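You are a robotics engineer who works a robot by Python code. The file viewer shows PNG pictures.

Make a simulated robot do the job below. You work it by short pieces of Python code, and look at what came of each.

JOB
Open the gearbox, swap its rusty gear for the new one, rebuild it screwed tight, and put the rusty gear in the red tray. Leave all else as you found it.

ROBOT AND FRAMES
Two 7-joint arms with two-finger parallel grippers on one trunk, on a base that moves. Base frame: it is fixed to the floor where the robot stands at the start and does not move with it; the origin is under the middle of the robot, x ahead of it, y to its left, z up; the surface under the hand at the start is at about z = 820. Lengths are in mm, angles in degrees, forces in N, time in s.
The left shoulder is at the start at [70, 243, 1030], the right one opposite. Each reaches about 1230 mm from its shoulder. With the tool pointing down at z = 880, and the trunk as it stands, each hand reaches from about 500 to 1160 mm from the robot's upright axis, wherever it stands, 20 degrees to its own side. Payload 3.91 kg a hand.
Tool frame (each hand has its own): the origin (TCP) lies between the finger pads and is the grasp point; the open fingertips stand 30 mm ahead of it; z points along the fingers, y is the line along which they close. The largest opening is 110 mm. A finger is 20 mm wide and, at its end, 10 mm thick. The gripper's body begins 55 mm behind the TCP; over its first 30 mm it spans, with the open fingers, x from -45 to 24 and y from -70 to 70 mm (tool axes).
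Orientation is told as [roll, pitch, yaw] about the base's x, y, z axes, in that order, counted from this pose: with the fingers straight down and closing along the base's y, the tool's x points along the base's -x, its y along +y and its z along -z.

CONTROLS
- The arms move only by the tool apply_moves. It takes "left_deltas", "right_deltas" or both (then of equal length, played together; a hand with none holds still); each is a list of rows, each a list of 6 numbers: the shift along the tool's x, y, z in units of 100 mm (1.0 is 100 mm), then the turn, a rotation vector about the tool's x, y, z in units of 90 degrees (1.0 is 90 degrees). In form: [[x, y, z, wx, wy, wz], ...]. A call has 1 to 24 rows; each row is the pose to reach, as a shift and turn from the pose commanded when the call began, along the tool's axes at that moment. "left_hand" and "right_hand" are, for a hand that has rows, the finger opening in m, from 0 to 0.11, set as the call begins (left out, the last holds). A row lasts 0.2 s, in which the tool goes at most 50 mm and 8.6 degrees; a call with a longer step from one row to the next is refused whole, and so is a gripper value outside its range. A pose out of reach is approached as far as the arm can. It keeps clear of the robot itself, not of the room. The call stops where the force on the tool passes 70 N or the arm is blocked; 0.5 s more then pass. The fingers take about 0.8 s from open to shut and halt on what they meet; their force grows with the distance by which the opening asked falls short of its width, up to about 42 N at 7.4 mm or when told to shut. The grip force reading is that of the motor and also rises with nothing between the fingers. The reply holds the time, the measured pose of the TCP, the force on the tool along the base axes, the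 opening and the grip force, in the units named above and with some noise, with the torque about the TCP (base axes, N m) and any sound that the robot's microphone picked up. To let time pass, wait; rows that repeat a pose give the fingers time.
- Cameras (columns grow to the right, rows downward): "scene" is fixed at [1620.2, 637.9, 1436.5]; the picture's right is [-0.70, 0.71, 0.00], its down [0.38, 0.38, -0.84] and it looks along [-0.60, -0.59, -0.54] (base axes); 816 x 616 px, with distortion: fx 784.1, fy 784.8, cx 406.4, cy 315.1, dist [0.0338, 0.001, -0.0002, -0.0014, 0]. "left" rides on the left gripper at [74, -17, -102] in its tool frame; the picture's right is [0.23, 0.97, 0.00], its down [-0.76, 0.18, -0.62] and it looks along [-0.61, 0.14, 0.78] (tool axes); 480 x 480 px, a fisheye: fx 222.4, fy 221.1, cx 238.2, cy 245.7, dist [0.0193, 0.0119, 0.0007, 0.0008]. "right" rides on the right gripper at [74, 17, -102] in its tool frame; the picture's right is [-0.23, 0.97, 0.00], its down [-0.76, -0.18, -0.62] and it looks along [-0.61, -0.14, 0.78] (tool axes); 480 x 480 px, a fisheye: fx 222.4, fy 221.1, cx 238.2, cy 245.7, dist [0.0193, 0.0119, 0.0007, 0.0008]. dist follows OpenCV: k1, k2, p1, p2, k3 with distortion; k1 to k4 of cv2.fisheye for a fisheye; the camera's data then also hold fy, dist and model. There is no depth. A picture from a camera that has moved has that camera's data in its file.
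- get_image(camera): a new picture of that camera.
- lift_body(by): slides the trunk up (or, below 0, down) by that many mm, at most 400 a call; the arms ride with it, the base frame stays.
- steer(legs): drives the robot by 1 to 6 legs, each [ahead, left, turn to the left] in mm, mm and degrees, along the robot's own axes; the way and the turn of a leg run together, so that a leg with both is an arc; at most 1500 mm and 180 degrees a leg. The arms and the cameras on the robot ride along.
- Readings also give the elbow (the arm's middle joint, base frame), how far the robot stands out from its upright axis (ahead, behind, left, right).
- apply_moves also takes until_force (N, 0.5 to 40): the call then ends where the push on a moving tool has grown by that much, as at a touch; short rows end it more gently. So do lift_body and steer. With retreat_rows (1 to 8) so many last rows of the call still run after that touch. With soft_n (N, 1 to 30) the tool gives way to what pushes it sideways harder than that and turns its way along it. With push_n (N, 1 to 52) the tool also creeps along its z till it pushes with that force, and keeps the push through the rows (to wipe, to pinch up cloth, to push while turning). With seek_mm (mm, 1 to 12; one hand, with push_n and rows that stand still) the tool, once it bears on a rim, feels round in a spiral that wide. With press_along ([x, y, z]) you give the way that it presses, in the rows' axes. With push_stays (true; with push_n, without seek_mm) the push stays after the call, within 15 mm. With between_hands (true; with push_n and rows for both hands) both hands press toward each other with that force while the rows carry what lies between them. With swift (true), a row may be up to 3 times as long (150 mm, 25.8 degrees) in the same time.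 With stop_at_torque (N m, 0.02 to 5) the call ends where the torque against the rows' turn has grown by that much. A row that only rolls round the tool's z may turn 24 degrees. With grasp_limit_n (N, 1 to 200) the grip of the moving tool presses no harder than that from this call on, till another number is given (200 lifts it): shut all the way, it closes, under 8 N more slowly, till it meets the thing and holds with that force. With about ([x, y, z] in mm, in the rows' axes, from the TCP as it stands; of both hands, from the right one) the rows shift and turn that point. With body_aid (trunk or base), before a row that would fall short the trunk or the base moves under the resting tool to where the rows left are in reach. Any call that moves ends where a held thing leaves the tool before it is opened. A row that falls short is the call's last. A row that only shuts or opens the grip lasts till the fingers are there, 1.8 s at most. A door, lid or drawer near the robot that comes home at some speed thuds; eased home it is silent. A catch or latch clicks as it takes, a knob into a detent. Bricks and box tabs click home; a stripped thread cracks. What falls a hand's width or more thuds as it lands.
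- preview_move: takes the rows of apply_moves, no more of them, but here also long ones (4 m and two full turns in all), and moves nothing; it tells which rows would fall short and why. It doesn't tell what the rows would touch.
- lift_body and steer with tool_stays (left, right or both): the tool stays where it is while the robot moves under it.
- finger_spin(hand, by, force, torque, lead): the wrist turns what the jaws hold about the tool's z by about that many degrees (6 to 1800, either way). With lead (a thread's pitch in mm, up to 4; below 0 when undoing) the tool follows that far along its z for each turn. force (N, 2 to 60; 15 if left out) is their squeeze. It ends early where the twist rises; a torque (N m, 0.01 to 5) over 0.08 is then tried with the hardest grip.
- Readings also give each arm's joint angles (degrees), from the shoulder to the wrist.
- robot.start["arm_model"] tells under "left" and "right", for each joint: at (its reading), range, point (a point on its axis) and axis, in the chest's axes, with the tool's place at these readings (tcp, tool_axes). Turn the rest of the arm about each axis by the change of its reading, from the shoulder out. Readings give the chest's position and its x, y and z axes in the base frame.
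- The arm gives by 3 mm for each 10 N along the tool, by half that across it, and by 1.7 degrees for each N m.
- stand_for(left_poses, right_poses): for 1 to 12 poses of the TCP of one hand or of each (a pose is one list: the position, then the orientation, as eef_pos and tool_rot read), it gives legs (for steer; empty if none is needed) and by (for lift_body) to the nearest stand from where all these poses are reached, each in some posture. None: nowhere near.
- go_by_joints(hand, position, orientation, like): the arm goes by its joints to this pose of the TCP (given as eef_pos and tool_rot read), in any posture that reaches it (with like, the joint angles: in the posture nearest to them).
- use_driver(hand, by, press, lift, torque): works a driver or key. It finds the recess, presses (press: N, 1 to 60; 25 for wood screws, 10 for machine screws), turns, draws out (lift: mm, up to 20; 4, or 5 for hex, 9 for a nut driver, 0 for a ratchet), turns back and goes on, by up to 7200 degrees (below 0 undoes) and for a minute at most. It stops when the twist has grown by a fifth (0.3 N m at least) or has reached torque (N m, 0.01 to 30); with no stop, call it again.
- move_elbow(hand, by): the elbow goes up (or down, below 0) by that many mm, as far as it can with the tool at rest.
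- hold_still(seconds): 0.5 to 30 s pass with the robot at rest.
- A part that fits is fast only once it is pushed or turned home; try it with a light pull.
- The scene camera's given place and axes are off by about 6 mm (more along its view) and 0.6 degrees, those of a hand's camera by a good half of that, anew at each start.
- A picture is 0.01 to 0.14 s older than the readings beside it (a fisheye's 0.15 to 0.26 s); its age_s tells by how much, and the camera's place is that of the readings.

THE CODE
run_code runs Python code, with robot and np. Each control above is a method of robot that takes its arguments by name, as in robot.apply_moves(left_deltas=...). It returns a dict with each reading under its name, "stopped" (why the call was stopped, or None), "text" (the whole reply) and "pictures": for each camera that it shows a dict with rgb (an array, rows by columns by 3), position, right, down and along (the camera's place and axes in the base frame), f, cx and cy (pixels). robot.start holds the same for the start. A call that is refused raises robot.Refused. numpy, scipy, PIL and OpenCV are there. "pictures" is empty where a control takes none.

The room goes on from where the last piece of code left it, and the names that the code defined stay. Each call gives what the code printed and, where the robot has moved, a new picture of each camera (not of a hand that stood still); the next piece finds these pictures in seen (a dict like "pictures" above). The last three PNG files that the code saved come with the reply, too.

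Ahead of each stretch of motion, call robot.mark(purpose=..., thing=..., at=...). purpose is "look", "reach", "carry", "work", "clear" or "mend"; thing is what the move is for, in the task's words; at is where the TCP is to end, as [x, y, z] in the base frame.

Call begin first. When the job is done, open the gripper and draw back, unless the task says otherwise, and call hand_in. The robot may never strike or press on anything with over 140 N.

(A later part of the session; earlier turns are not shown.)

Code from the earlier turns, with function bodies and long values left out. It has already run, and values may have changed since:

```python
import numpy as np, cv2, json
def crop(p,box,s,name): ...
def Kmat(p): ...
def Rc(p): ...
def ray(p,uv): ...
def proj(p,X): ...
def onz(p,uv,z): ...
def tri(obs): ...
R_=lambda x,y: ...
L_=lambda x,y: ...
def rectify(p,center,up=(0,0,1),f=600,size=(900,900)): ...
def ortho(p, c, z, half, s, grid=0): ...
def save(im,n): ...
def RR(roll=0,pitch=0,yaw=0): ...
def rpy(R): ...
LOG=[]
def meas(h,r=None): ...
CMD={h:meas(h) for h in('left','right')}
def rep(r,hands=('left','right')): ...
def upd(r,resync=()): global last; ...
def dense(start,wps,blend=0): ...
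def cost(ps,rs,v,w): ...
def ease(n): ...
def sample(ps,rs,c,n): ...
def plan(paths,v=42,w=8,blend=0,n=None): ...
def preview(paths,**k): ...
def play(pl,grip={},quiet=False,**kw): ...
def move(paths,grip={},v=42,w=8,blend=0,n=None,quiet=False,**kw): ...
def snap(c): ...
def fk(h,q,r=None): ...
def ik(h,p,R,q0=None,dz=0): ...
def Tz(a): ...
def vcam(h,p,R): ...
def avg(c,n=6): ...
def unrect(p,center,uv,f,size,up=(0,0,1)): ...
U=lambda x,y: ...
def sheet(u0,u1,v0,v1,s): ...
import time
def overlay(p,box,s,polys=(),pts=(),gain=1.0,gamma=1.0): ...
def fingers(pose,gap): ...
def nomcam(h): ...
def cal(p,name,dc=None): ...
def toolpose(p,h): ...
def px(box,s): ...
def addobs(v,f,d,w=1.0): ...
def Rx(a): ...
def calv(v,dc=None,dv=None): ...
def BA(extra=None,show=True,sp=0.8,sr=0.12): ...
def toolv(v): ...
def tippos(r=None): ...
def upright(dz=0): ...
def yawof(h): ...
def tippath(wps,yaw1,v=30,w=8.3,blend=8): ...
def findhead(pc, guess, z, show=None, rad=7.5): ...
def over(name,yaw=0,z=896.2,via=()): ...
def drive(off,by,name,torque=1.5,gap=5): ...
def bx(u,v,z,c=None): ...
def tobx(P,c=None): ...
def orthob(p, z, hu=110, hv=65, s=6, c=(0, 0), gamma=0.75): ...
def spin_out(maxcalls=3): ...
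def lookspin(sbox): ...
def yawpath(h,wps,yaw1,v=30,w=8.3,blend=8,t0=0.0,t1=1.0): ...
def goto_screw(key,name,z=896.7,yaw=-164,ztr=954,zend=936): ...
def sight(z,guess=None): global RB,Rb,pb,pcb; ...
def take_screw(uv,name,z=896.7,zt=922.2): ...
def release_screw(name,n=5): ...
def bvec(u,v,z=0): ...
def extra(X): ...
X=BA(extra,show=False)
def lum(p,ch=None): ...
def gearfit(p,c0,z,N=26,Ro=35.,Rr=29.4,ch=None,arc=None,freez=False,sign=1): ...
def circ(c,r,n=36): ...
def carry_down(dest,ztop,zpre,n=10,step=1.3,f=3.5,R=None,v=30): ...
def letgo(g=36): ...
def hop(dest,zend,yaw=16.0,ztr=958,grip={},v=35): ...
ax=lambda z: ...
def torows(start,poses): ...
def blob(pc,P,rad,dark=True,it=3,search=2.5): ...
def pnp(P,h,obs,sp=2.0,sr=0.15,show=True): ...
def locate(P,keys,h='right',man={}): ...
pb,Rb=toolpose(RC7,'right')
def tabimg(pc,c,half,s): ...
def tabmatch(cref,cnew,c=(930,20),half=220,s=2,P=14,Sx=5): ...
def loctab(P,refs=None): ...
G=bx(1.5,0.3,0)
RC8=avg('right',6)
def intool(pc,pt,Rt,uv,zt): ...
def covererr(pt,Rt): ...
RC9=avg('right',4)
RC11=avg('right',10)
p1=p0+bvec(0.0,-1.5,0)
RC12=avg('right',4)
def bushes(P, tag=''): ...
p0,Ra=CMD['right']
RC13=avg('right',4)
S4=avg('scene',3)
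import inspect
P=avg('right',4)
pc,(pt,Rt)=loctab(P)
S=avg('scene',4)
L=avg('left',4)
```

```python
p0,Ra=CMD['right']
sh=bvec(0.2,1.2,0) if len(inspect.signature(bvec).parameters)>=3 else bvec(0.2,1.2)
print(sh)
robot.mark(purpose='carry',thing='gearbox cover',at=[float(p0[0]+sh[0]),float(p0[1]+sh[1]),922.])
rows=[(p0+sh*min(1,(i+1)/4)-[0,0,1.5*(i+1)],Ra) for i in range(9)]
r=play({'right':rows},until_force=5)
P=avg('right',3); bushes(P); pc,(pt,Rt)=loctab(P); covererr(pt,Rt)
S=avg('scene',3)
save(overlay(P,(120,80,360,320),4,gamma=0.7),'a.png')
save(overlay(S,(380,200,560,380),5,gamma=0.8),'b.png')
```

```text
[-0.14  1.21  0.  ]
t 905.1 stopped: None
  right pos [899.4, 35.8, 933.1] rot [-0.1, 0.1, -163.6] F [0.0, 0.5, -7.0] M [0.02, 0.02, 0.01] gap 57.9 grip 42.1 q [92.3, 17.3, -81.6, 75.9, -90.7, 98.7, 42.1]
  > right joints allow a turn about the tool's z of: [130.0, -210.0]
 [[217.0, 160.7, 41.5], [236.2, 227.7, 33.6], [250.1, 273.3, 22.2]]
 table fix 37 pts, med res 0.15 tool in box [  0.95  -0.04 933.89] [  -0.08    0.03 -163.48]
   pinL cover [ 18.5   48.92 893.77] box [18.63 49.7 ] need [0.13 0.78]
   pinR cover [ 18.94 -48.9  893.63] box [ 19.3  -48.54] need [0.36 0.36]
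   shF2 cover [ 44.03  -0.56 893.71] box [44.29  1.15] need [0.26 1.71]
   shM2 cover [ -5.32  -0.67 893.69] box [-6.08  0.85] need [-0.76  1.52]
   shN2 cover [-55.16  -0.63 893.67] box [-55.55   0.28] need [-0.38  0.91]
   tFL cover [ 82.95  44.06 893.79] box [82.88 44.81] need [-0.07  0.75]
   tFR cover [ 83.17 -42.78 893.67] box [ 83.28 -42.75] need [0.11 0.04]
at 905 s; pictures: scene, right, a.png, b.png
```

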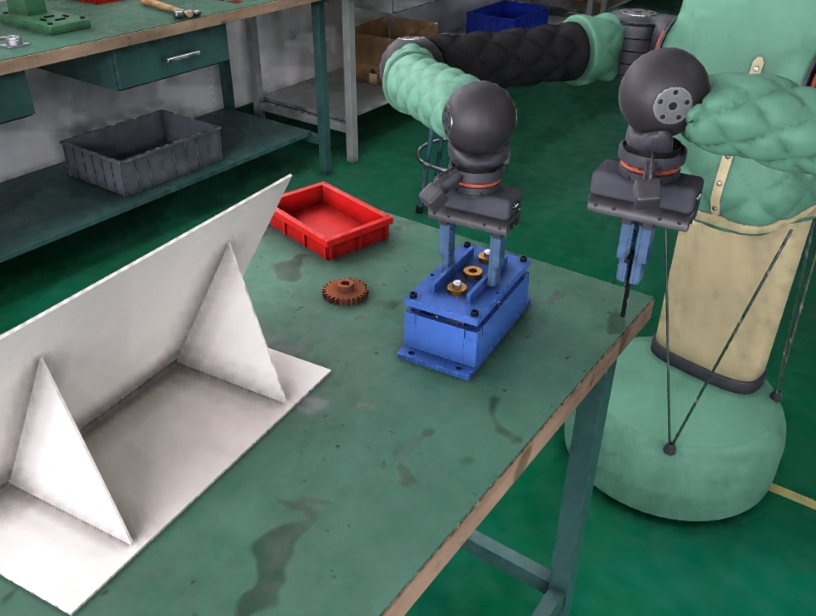

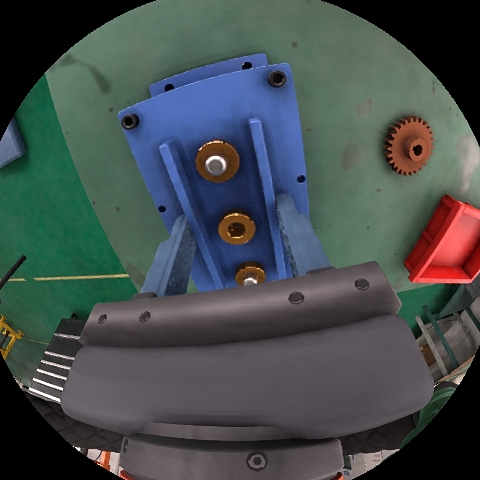

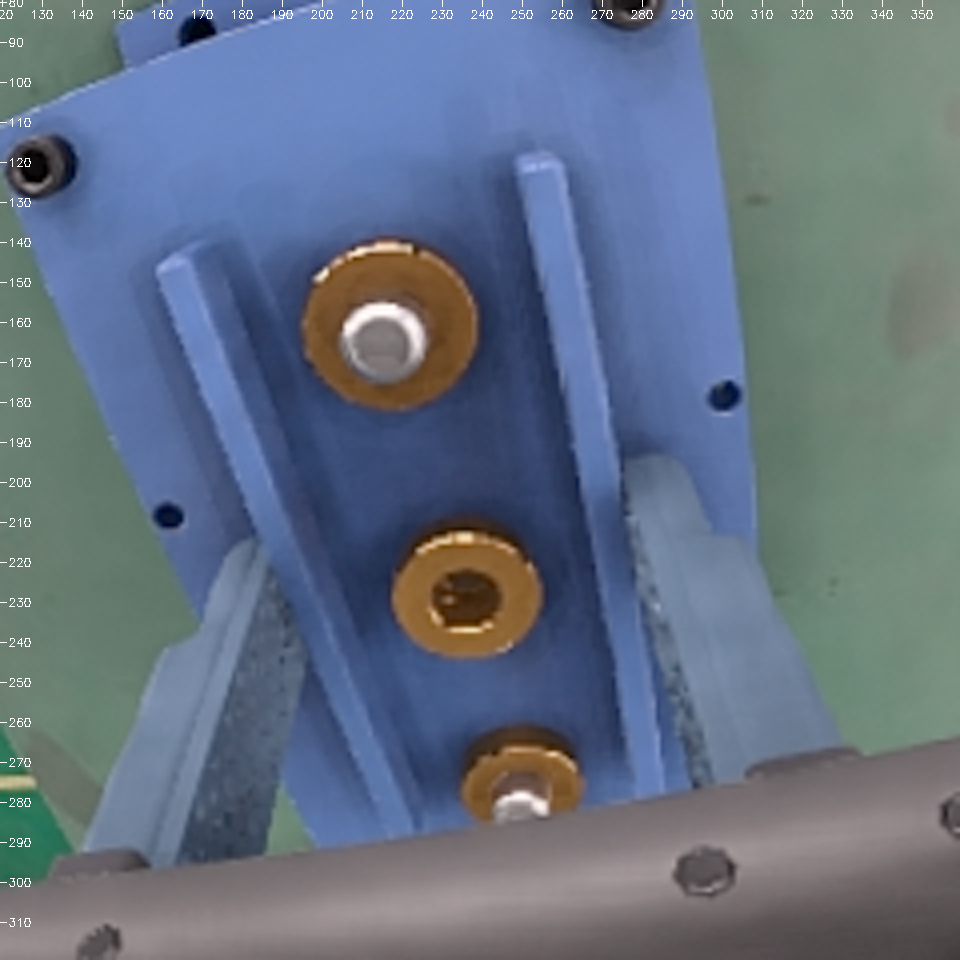

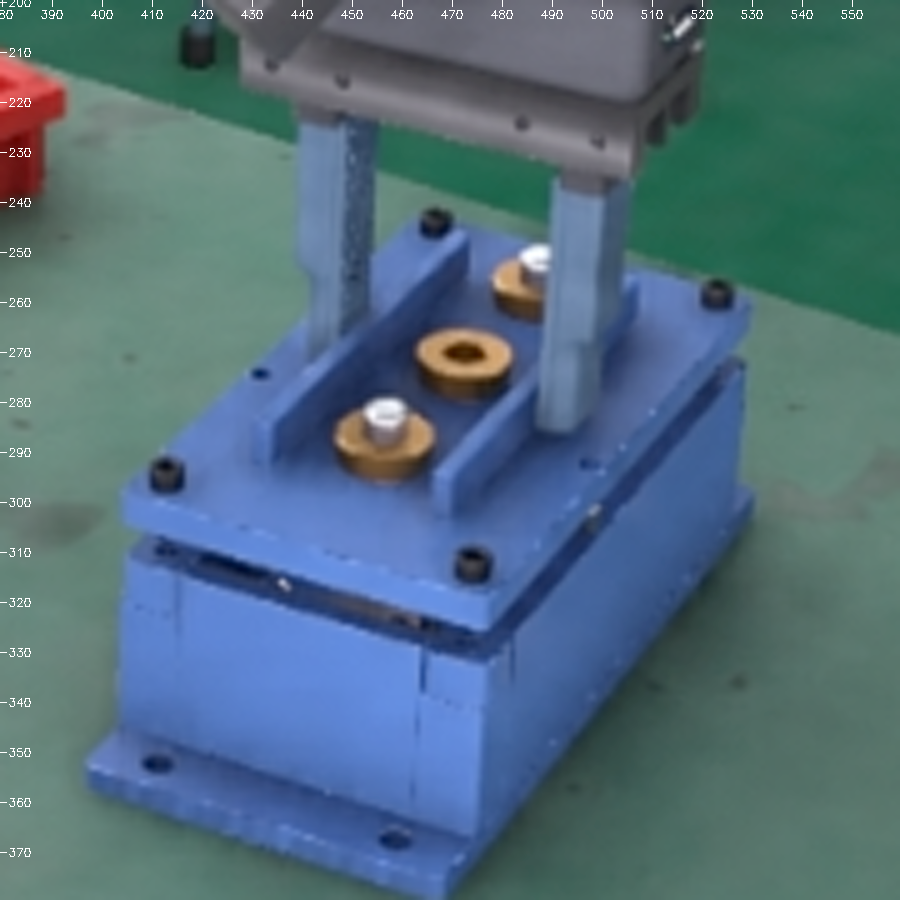

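```python
p0,Ra=CMD['right']
sh=bvec(0.1,0.55,0)
rows=[(p0+sh*min(1,(i+1)/2)-[0,0,1.2*(i+1)],Ra) for i in range(13)]
r=play({'right':rows},until_force=5.5)
P=avg('right',3); bushes(P); pc,(pt,Rt)=loctab(P); covererr(pt,Rt)
S=avg('scene',3)
save(overlay(P,(100,50,340,290),4,gamma=0.7),'a.png')
save(overlay(S,(380,200,560,380),5,gamma=0.8),'b.png')
```

```text
t 907.9 stopped: stopped in row 11 (right hand): the force on the tool changed by as much as was asked; the commanded pose now lies on the row's line, as far along as the tool got
  right pos [898.2, 36.1, 923.9] rot [-0.1, 0.1, -163.6] F [0.2, 1.7, -4.1] M [-0.01, 0.11, 0.17] gap 57.9 grip 41.2 q [91.7, 17.4, -81.9, 76.1, -91.0, 98.2, 42.2]
  > right joints allow a turn about the tool's z of: [130.0, -210.0]
  > stopped in row 11 (right hand): the force on the tool changed by as much as was asked; the commanded pose now lies on the row's line, as far along as the tool got
 [[218.7, 156.2, 34.8], [236.0, 227.1, 34.1], [249.9, 273.5, 23.3]]
 table fix 42 pts, med res 0.17 tool in box [  0.77   0.42 923.49] [  -0.05   -0.08 -163.48]
   pinL cover [ 18.25  49.36 883.31] box [18.63 49.7 ] need [0.38 0.33]
   pinR cover [ 18.69 -48.46 883.22] box [ 19.3  -48.54] need [ 0.61 -0.08]
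   shF2 cover [ 43.78  -0.12 883.23] box [44.29  1.15] need [0.51 1.27]
   shM2 cover [ -5.57  -0.23 883.3 ] box [-6.08  0.85] need [-0.51  1.08]
   shN2 cover [-55.41  -0.19 883.37] box [-55.55   0.28] need [-0.13  0.47]
   tFL cover [ 82.7   44.5  883.22] box [82.88 44.81] need [0.18 0.31]
   tFR cover [ 82.92 -42.35 883.14] box [ 83.28 -42.75] need [ 0.36 -0.4 ]
at 908 s; pictures: scene, right, a.png, b.png
```

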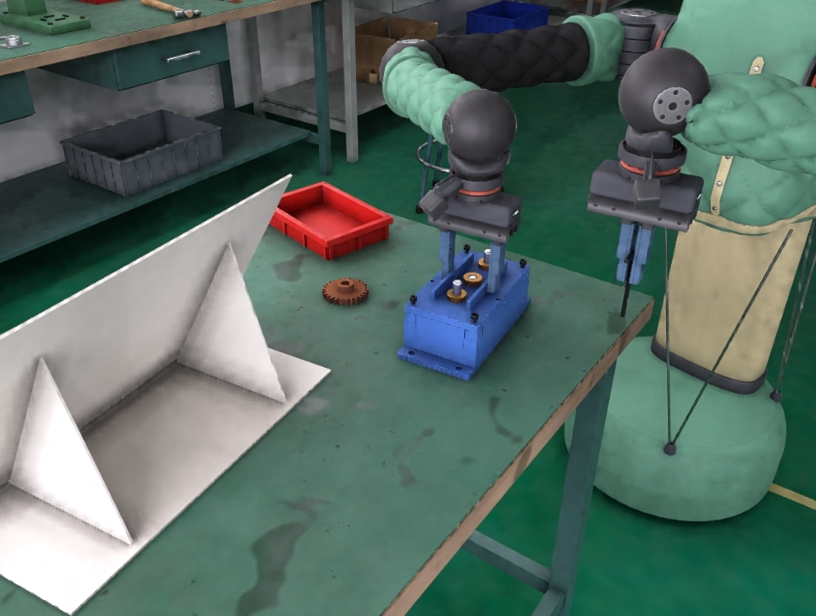

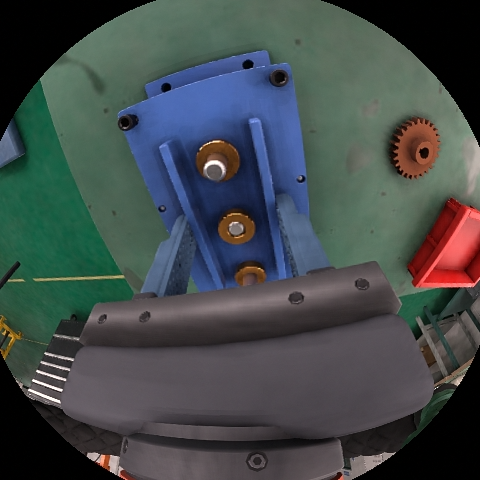

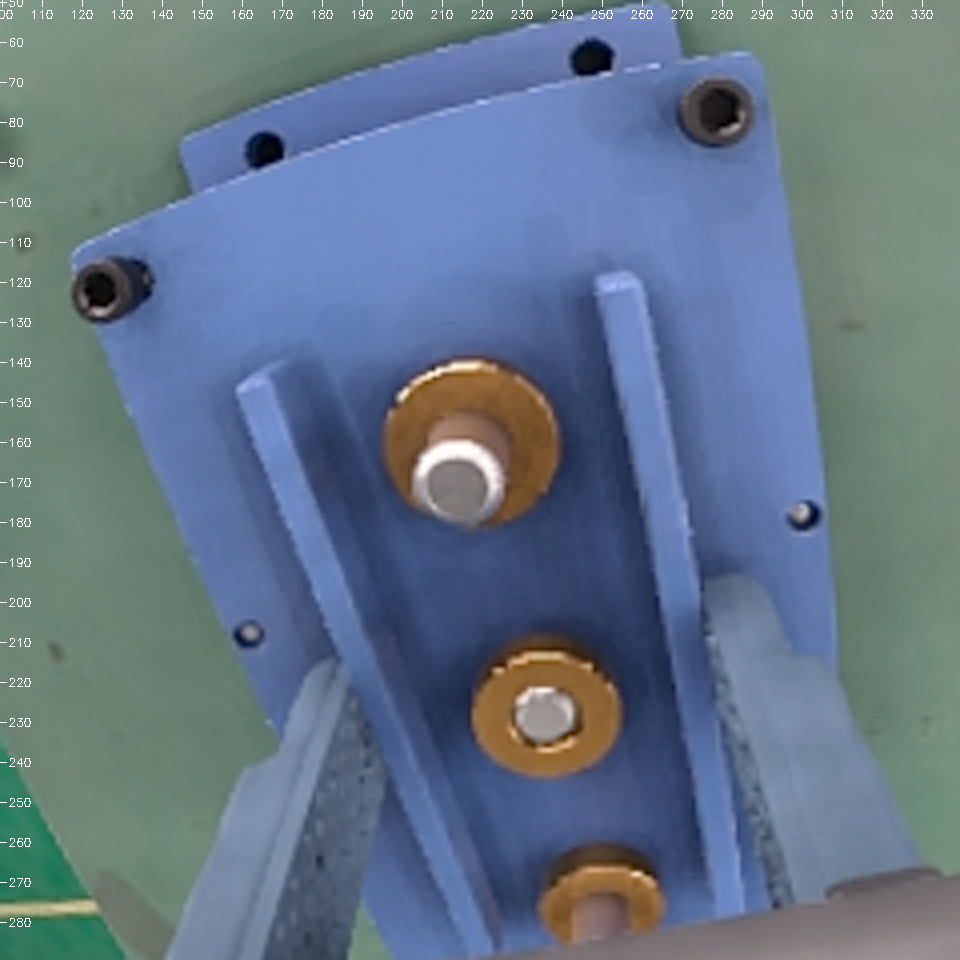

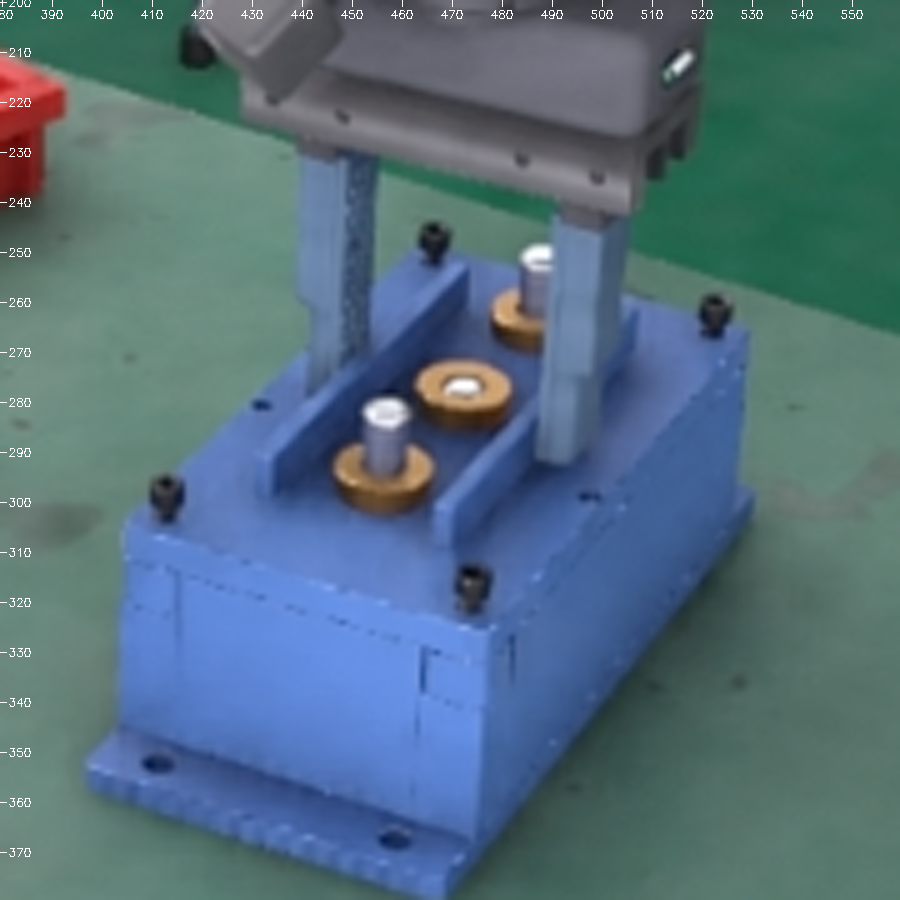

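```python
p0,Ra=CMD['right']
robot.mark(purpose='work',thing='gearbox cover',at=list(map(float,p0-[0,0,2])))
r=play({'right':[(p0-[0,0,1.0*(i+1)],Ra) for i in range(5)]},until_force=9)
P=avg('right',3); pc,(pt,Rt)=loctab(P)
S=avg('scene',6)
S00=robot.start['pictures']['scene']
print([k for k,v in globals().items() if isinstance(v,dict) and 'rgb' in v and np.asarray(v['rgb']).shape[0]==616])
save(np.hstack([overlay(S00,(395,235,535,385),5,gamma=0.8),overlay(S,(395,235,535,385),5,gamma=0.8)]),'b.png')
```

```text
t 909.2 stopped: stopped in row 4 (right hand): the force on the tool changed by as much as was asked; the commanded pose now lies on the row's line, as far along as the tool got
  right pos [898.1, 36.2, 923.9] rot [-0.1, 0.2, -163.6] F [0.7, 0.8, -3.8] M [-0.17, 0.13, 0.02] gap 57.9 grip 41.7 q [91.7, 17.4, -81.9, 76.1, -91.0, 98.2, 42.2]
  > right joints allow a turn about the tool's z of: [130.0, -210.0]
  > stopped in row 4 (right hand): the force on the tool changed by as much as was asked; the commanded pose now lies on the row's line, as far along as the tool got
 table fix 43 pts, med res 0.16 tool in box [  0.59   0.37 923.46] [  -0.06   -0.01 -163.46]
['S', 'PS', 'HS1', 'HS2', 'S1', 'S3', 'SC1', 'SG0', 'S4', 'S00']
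at 909 s; pictures: scene, b.png
```

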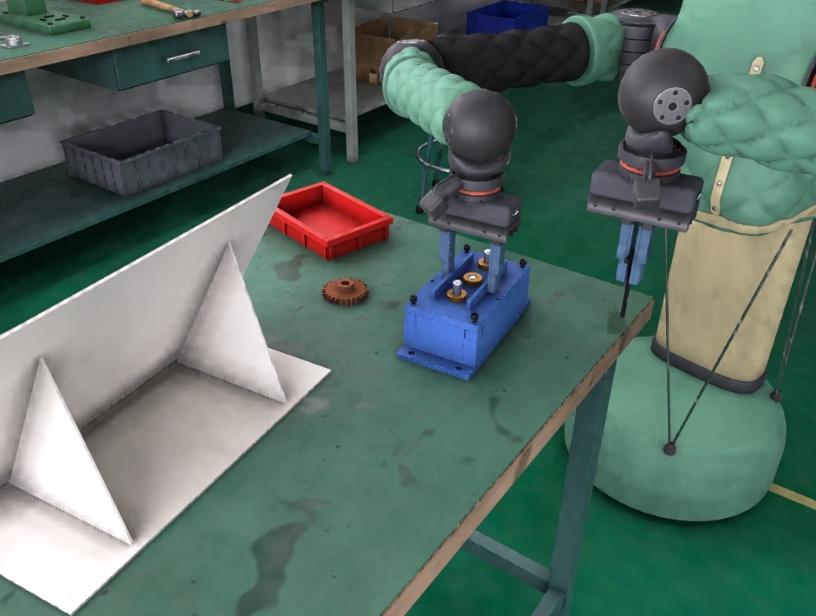

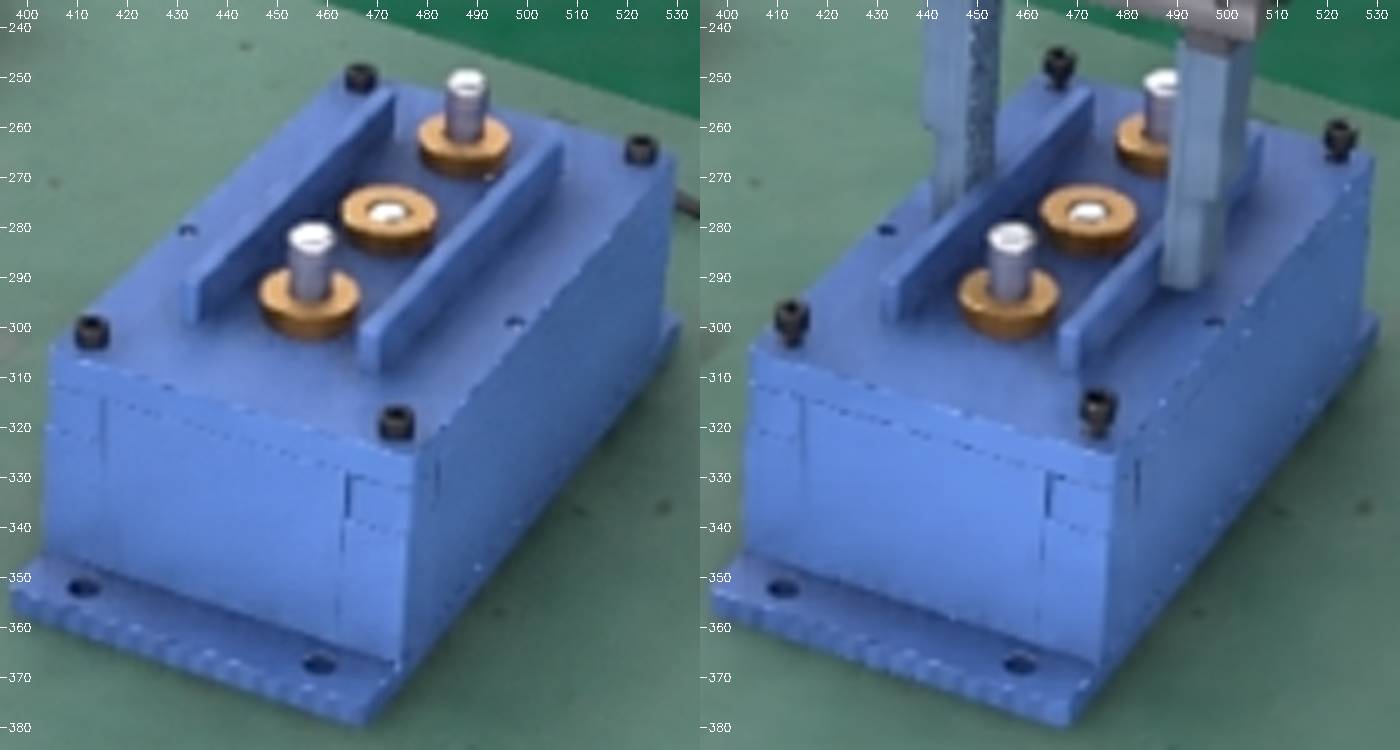

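```python
for i,r in enumerate(LOG):
    if 'fingers rolled' in r:
        print(i, r['time'] if 'time' in r else [k for k in r][:3], r['fingers rolled'], np.round(meas('right',r)[0],1), np.round(rpy(meas('right',r)[1]),1), r['right_grasp_force'], r['stopped'])
k=[i for i,r in enumerate(LOG) if 'fingers rolled' in r]
print(LOG[k[0]]['text'][:1500]); print(LOG[k[-1]]['text'][:1500])
for i,r in enumerate(LOG):
    if 'driver' in r['text'] or 'recess' in r['text']:
        print('----',i); print(r['text'][:900])
```

```text
35 ['stopped', 'text', 'time_s'] -1090.0 [831.7 -29.6 925.4] [ 0.7  0.9 27. ] 0.1 None
36 ['stopped', 'text', 'time_s'] -360.0 [832.7 -28.1 929.6] [ 0.6  0.7 26.9] 21.1 it has come off its thread and is still held
42 ['stopped', 'text', 'time_s'] -1100.0 [807.1  55.7 924.8] [-0.3  0.7 36.9] 0.0 None
43 ['stopped', 'text', 'time_s'] -720.0 [805.4  55.3 933.4] [-0.7  0.1 37.3] 17.3 it has come off its thread and is still held
49 ['stopped', 'text', 'time_s'] -1080.0 [964.5 101.  926.5] [ 0.5 -0.2 16.8] 0.0 None
50 ['stopped', 'text', 'time_s'] -900.0 [962.8 103.2 934.9] [ 0.5 -0.5 17.7] 19.9 it has come off its thread and is still held
56 ['stopped', 'text', 'time_s'] -1080.0 [989.2  17.  925.1] [-0.2 -0.6 17.5] 0.0 None
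57 ['stopped', 'text', 'time_s'] -890.0 [990.3  17.2 929.9] [ 0.4 -0.4  8.3] 0.1 None
58 ['stopped', 'text', 'time_s'] -360.0 [988.5  16.6 936.3] [ 0.4 -0.3  8.5] 22.6 it has come off its thread and is still held
time_s: 310.7
left_eef_pos: [863.3, 246.8, 1004.0]
left_tool_rot: [-0.1, -0.7, -164.4]
left_wrist_force: [0.0, -0.8, 0.4]
left_mean force: [-0.06, -0.06, -0.26]
left_moment: [-0.03, -0.01, 0.01]
left_finger_gap: 4.2
left_grasp_force: 42.5
left_joint angles: [96.4, 41.7, -80.4, 88.0, -85.7, 104.0, 62.7]
left_elbow: [494.3, 572.5, 1081.8]
right_eef_pos: [831.7, -29.6, 925.4]
right_tool_rot: [0.7, 0.9, 27.0]
right_wrist_force: [-0.4, 0.5, -0.3]
right_mean force: [0.01, -0.25, 0.15]
right_moment: [0.0, 0.0, -0.02]
right_finger_gap: 15.7
right_grasp_force: 0.1
right_joint angles: [88.5, 26.4, -77.3, 90.1, -90.9, 102.0, -143.5]
right_elbow: [571.5, -452.8, 1022.0]
trunk travel left (down, up): [-472.0, 468.0]
robot x, y, heading: [0.8, 0.8, 0.2]
stands out: [957.0, 270.0, 667.0, 539.0]
chest position: [11.9, 1.2, 1025.1]
chest axes: [[0.9999, 0.0, -0.0114], [0.0, 1.0, -0.0014], [0.0114, 0.0014, 0.9999]]
fingers rolled: -1090.0
strokes: 7
time_s: 781.3
left_eef_pos: [863.2, 246.8, 1003.9]
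left_tool_rot: [-0.1, -0.6, -164.4]
left_wrist_force: [-0.4, -0.3, -0.8]
left_moment: [0.0, 0.01, -0.01]
left_finger_gap: 4.2
left_grasp_force: 41.8
left_joint angles: [96.4, 41.7, -80.1, 88.1, -85.8, 104.2, 62.9]
left_elbow: [496.0, 575.7, 1079.2]
right_eef_pos: [988.5, 16.6, 936.3]
right_tool_rot: [0.4, -0.3, 8.5]
right_wrist_force: [0.2, -0.9, 0.4]
right_moment: [0.0, 0.01, 0.02]
right_finger_gap: 8.0
right_grasp_force: 22.6
right_joint angles: [94.7, 11.9, -85.1, 57.6, -89.4, 96.3, -142.6]
right_elbow: [603.8, -319.6, 1074.2]
trunk travel left (down, up): [-471.0, 469.0]
robot x, y, heading: [0.8, 0.8, 0.2]
stands out: [1049.0, 270.0, 668.0, 404.0]
chest position: [12.4, 1.6, 1025.1]
chest axes: [[0.9999, 0.0, -0.0121], [0.0, 1.0, -0.0022], [0.0121, 0.0022, 0.9999]]
fingers rolled: -360.0
strokes: 3
stopped: it has come off its thread and is still held
at 909 s; pictures: none, as the robot has not moved
```

```python
p0,Ra=CMD['right']
robot.mark(purpose='clear',thing='gearbox cover',at=[float(p0[0]),float(p0[1]),954.])
r=play({'right':[CMD['right']]},grip={'right':68},quiet=True)
print(r['right_finger_gap'])
r=move({'right':[((p0[0],p0[1],955),Ra)]},v=16)
S_=X['sFR']
robot.mark(purpose='reach',thing='cover screw (far right)',at=[float(S_[0]),float(S_[1]),927.])
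p0,Ra=CMD['right']
rows=yawpath('right',[(S_[0],S_[1],957),(S_[0],S_[1],940)],10,t0=0.0,t1=0.96)
print(len(rows))
r=play({'right':rows},grip={'right':18})
off=sight(901.5)
```

```text
67.6
t 911.5 stopped: None
  right pos [898.2, 35.1, 955.1] rot [-0.1, 0.1, -163.6] F [0.2, -1.0, 0.6] M [0.01, -0.06, -0.03] gap 67.6 grip 0.1 q [93.4, 17.1, -81.0, 75.4, -89.9, 99.9, 41.9]
  > right joints allow a turn about the tool's z of: [130.0, -210.0]
24
t 916.6 stopped: None
  right pos [988.8, 19.0, 940.7] rot [-0.2, 0.0, 10.0] F [-0.2, 1.2, -0.9] M [0.02, -0.02, 0.02] gap 17.8 grip 0.0 q [94.0, 11.4, -83.2, 57.3, -91.4, 98.0, -144.1]
  > right joints allow a turn about the tool's z of: [320.0, -20.0]
tool [989.31  18.74 939.64] head [988.67  19.17 901.5 ] uv [234.94 209.62] off [ -0.64   0.43 -38.14]
at 917 s; pictures: scene, right, a.png
```

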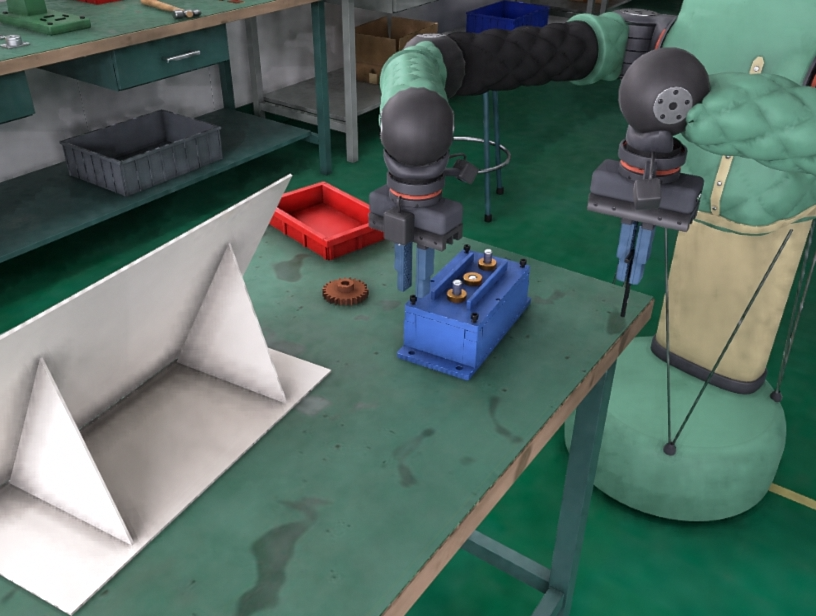

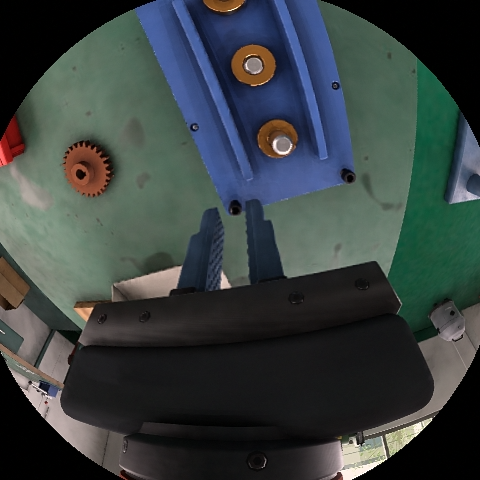

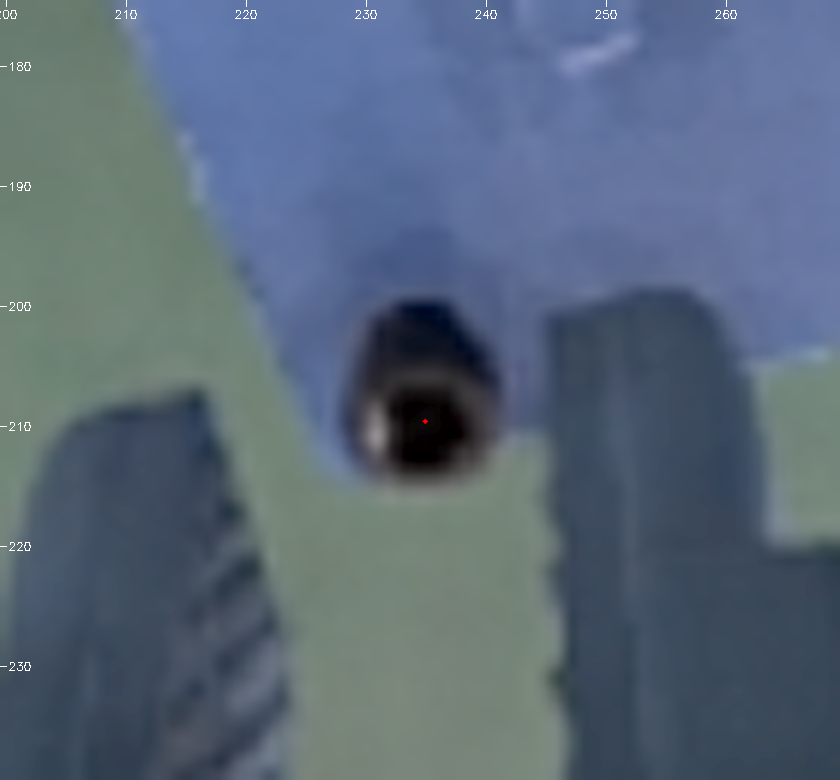

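```python
def take_in(uv,name,z=901.0,zt=926.4):
    h=onz(pcb,uv,z); d=h-pb; p0,Ra=CMD['right']; tgt=p0+[d[0],d[1],zt-pb[2]]; print('shift',tgt-p0)
    r=move({'right':[(tgt+[0,0,7],Ra),(tgt,Ra)]},v=8,blend=2)
    robot.mark(purpose='work',thing=name,at=list(map(float,tgt-[0,0,4.5])))
def spin_in(by=1800,**kw):
    t=time.time(); r=upd(robot.finger_spin(hand='right',by=by,lead=1.0,force=15,**kw),resync=['right']); rep(r,['right']); print('wall',round(time.time()-t)); return r
def cmpscene(px,s=12):
    S3=avg('scene',5); b=(px[0]-22,px[1]-24,px[0]+22,px[1]+16)
    return np.hstack([overlay(S00,b,s,gamma=0.7),overlay(S3,b,s,gamma=0.7)])
def lookin(px):
    RB=avg('right',3); pb,Rb=toolpose(RB,'right'); print(pb)
    save(overlay(cal(RB,'right'),(195,180,275,250),8,pts=[pb+Rb@[0,0,25]],gamma=0.7),'a.png'); save(cmpscene(px),'b.png')
take_in((234.7,210.0),'cover screw (far right)')
r=spin_in()
lookin((413,302))
```

```text
shift [ -0.05   0.21 -13.24]
t 917.4 stopped: None
  right pos [988.7, 19.4, 927.6] rot [-0.2, 0.0, 9.9] F [0.0, 0.2, 0.1] M [-0.01, 0.01, 0.01] gap 17.8 grip 0.0 q [93.3, 11.5, -83.5, 57.6, -91.7, 97.3, -143.8]
  > right joints allow a turn about the tool's z of: [320.0, -20.0]
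t 983.8 stopped: None
  right pos [989.5, 16.8, 923.6] rot [0.0, 0.0, 68.2] F [0.4, -1.1, 0.0] M [0.01, -0.01, 0.01] gap 15.5 grip 0.1 q [94.1, 11.7, -85.6, 57.6, -89.8, 96.1, 157.8]
  > fingers rolled: 1380.0
  > strokes: 8
wall 166
[989.28  17.08 923.45]
at 984 s; pictures: scene, right, a.png, b.png
```

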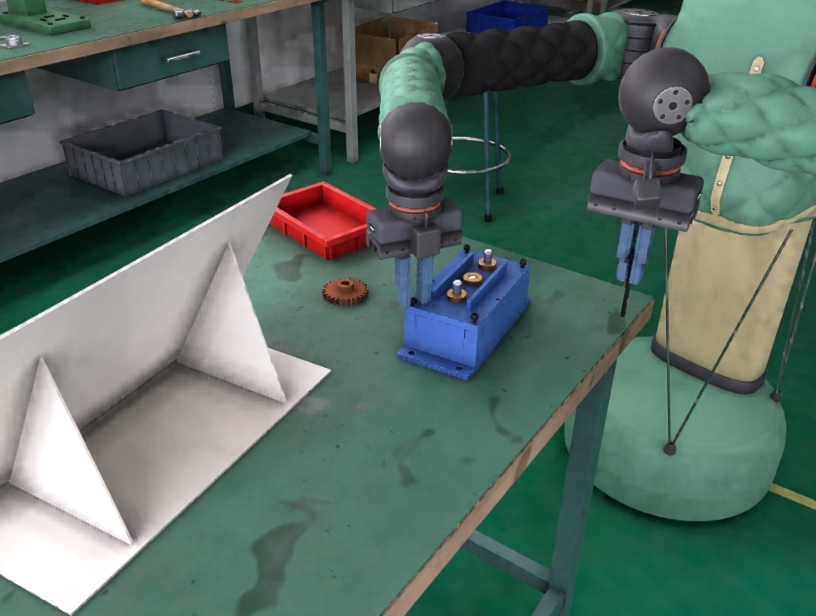

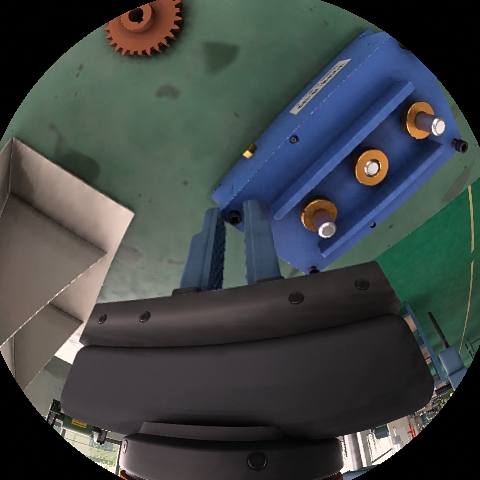

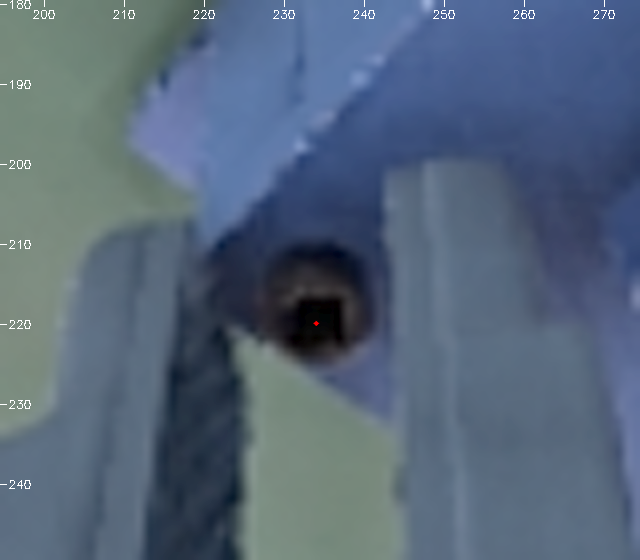

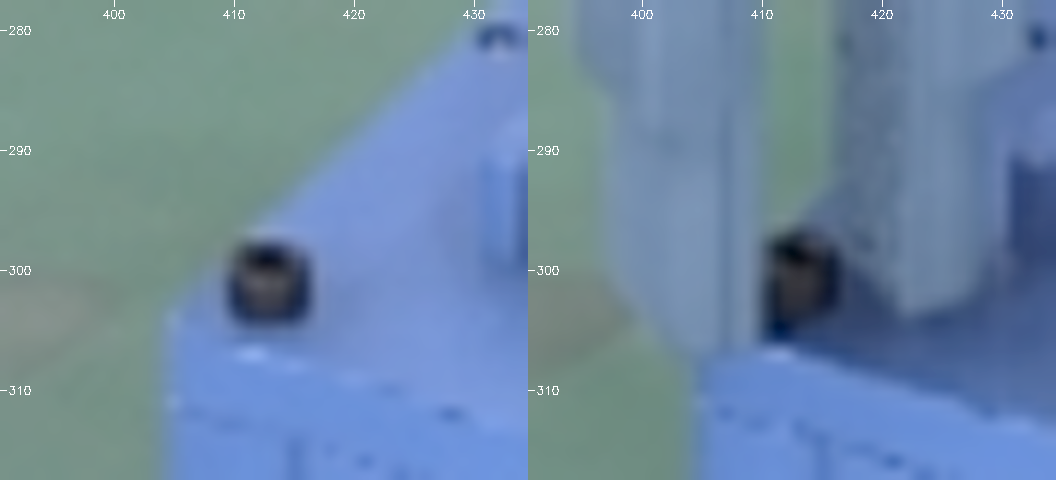

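```python
S=avg('scene',4)
def shiftof(A,B,box):
    a=cv2.cvtColor(np.asarray(A['rgb']),cv2.COLOR_RGB2GRAY)[box[1]:box[3],box[0]:box[2]].astype(np.float32); b=cv2.cvtColor(np.asarray(B['rgb']),cv2.COLOR_RGB2GRAY)[box[1]:box[3],box[0]:box[2]].astype(np.float32)
    w=np.eye(2,3,dtype=np.float32); cc,w=cv2.findTransformECC(a,b,w,cv2.MOTION_TRANSLATION); return round(cc,3),w[:,2].round(2)
print('stand top',shiftof(S00,S,(240,165,300,215)),'stand foot',shiftof(S00,S,(280,345,340,400)),'box',shiftof(S00,S,(392,335,480,385)))
r=spin_in(720)
lookin((413,302))
```

```text
stand top (1.0, array([-0.05, -0.04], dtype=float32)) stand foot (0.998, array([-0.07, -0.04], dtype=float32)) box (0.983, array([0.02, 0.18], dtype=float32))
t 1034.2 stopped: None
  right pos [990.1, 19.5, 921.9] rot [0.3, 0.5, -112.5] F [0.4, 0.6, 0.5] M [0.0, 0.01, -0.01] gap 15.8 grip 0.2 q [94.0, 11.9, -85.7, 58.1, -89.8, 95.2, -21.2]
  > fingers rolled: 720.0
  > strokes: 6
wall 103
[990.19  19.8  922.23]
at 1034 s; pictures: scene, right, a.png, b.png
```

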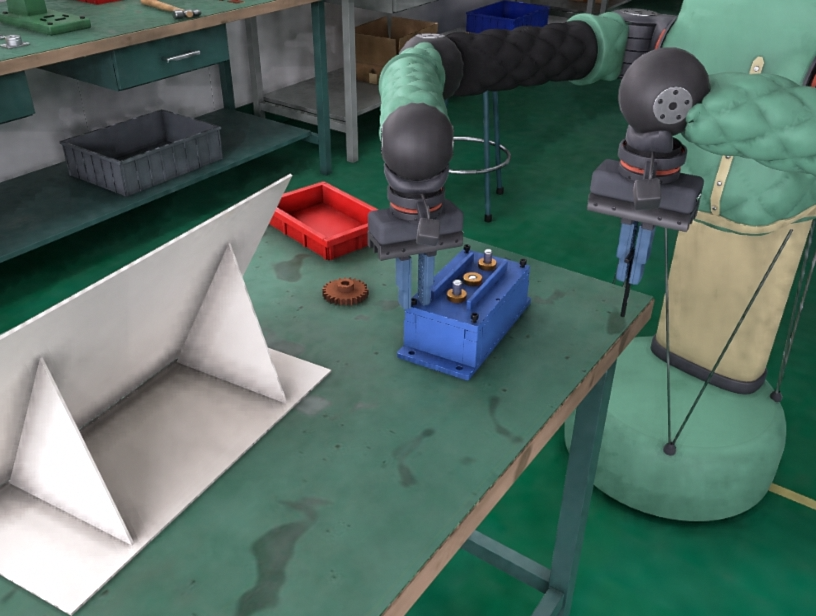

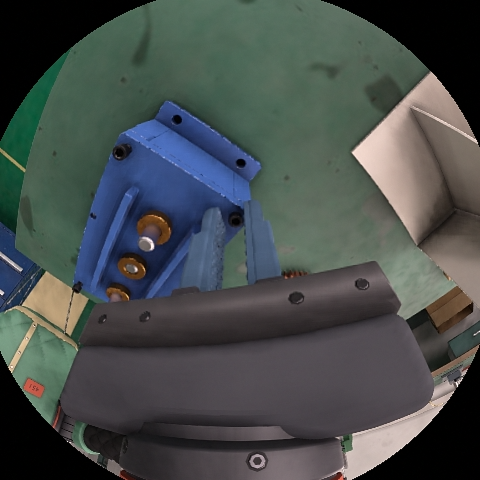

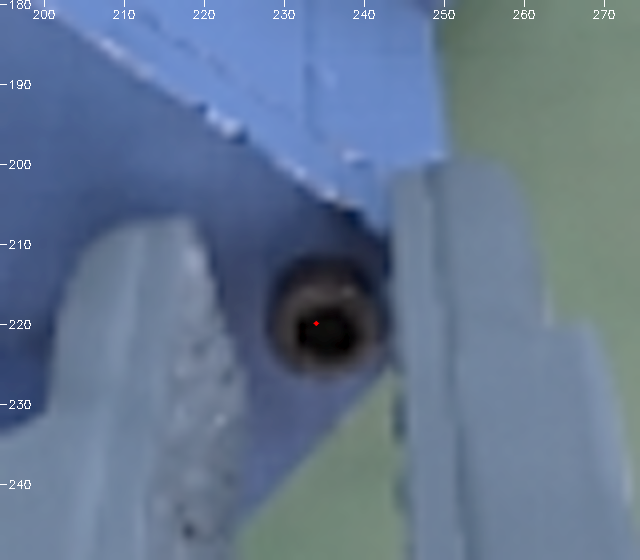

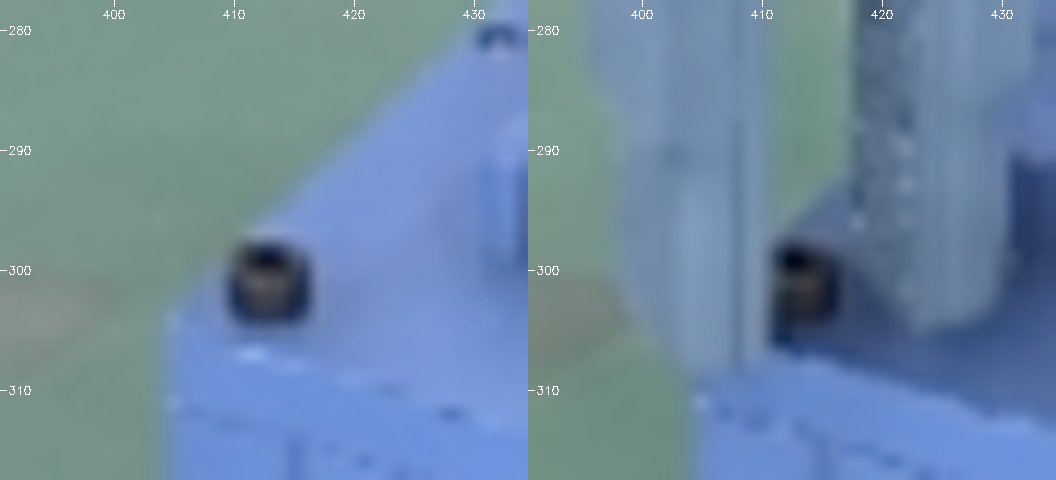

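```python
def goto_in(key,name,yaw,ztr=950,zend=940):
    p0,Ra=CMD['right']; S_=X[key]
    robot.mark(purpose='reach',thing=name,at=[float(S_[0]),float(S_[1]),927.])
    rows=yawpath('right',[(p0[0],p0[1],ztr),(S_[0],S_[1],ztr),(S_[0],S_[1],zend)],yaw,t0=0.12,t1=0.96); print(len(rows),'rows')
    r=play({'right':rows},grip={'right':18} if False else {})
    return sight(901.0)
print(yawof('right'))
p0,Ra=CMD['right']
robot.mark(purpose='reach',thing='cover screw (far left)',at=[float(X['sFL'][0]),float(X['sFL'][1]),927.])
S_=X['sFL']
rows=yawpath('right',[(p0[0],p0[1],950),(S_[0],S_[1],950),(S_[0],S_[1],940)],-74,t0=0.15,t1=0.96,v=24); print(len(rows),'rows')
r=play({'right':rows},grip={'right':19})
sight(901.0)
```

```text
-112.50000000000003
7 rows
t 1036.0 stopped: None
  right pos [964.9, 101.7, 938.1] rot [-0.2, 0.2, -74.2] F [-0.3, -0.2, 0.6] M [-0.04, 0.03, -0.01] gap 18.9 grip 0.1 q [95.0, 6.0, -85.3, 56.5, -89.0, 96.7, -55.0]
  > right joints allow a turn about the tool's z of: [230.0, -110.0]
tool [963.46 101.6  938.44] head [963.5  102.83 901.  ] uv [234.54 209.46] off [  0.05   1.23 -37.44]
at 1036 s; pictures: scene, right, a.png
```

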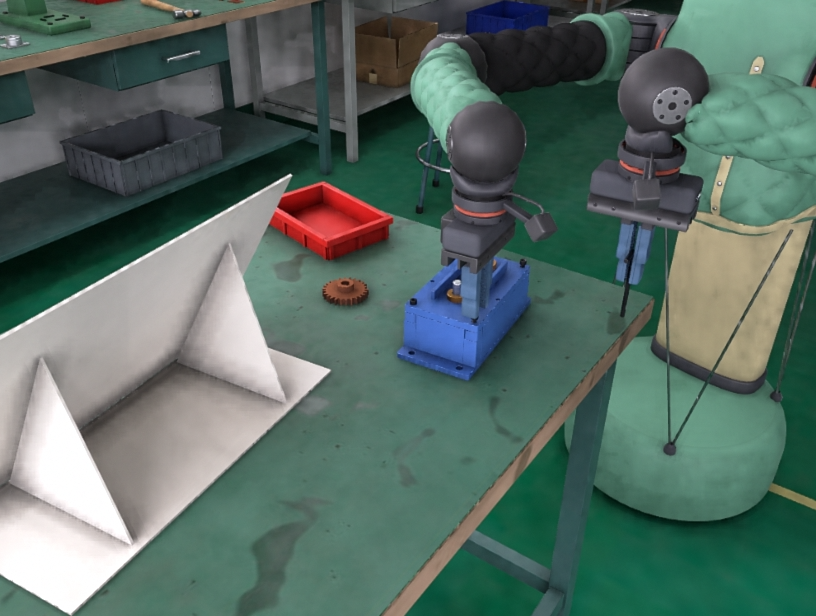

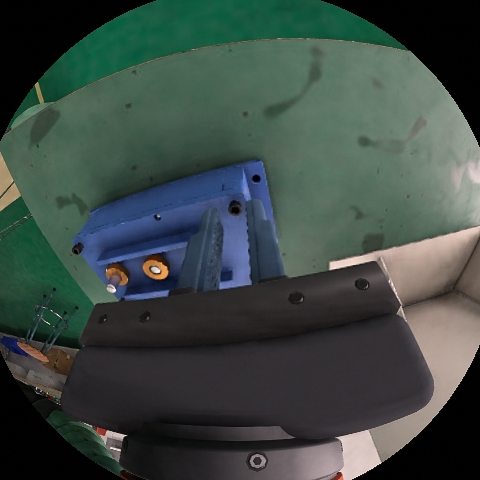

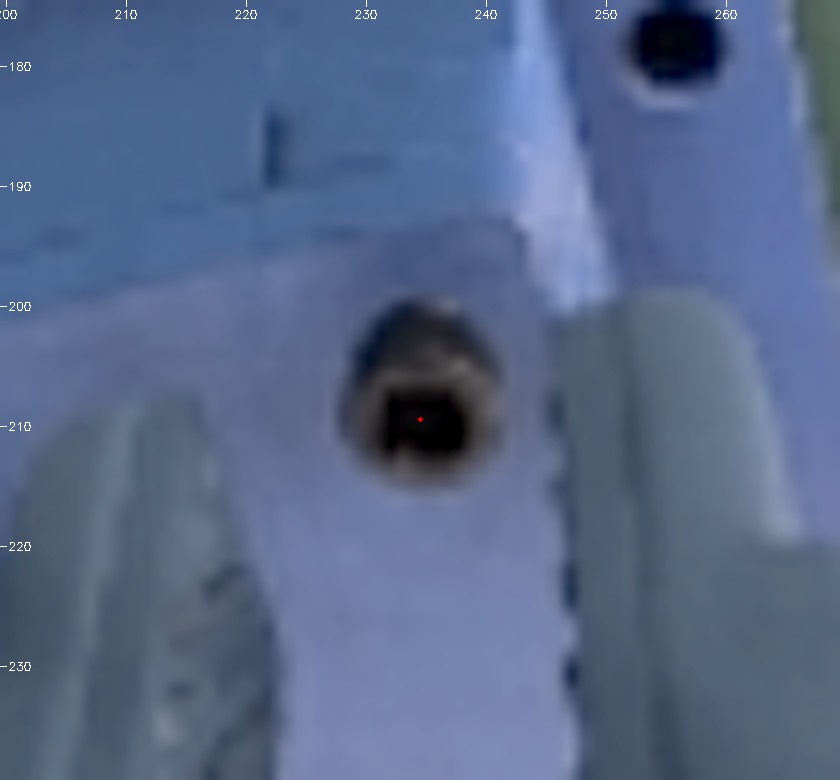

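```python
take_in((234.7,210.0),'cover screw (far left)',zt=927.0)
r=spin_in()
lookin((474,320))
```

```text
shift [  0.18   0.79 -11.44]
t 1036.8 stopped: None
  right pos [964.3, 101.0, 929.3] rot [-0.1, 0.2, -74.3] F [0.2, 0.1, 0.1] M [-0.01, -0.02, 0.04] gap 18.9 grip 0.2 q [94.5, 6.1, -85.5, 56.7, -89.3, 96.1, -54.8]
  > right joints allow a turn about the tool's z of: [230.0, -110.0]
t 1102.7 stopped: None
  right pos [965.0, 102.8, 924.7] rot [-0.7, 0.2, 74.9] F [-0.5, 0.2, -0.3] M [0.01, 0.03, -0.01] gap 16.1 grip 0.1 q [95.8, 6.2, -88.7, 57.1, -87.4, 94.1, 156.2]
  > fingers rolled: 1290.0
  > strokes: 8
wall 141
[965.1  103.16 924.44]
at 1103 s; pictures: scene, right, a.png, b.png
```

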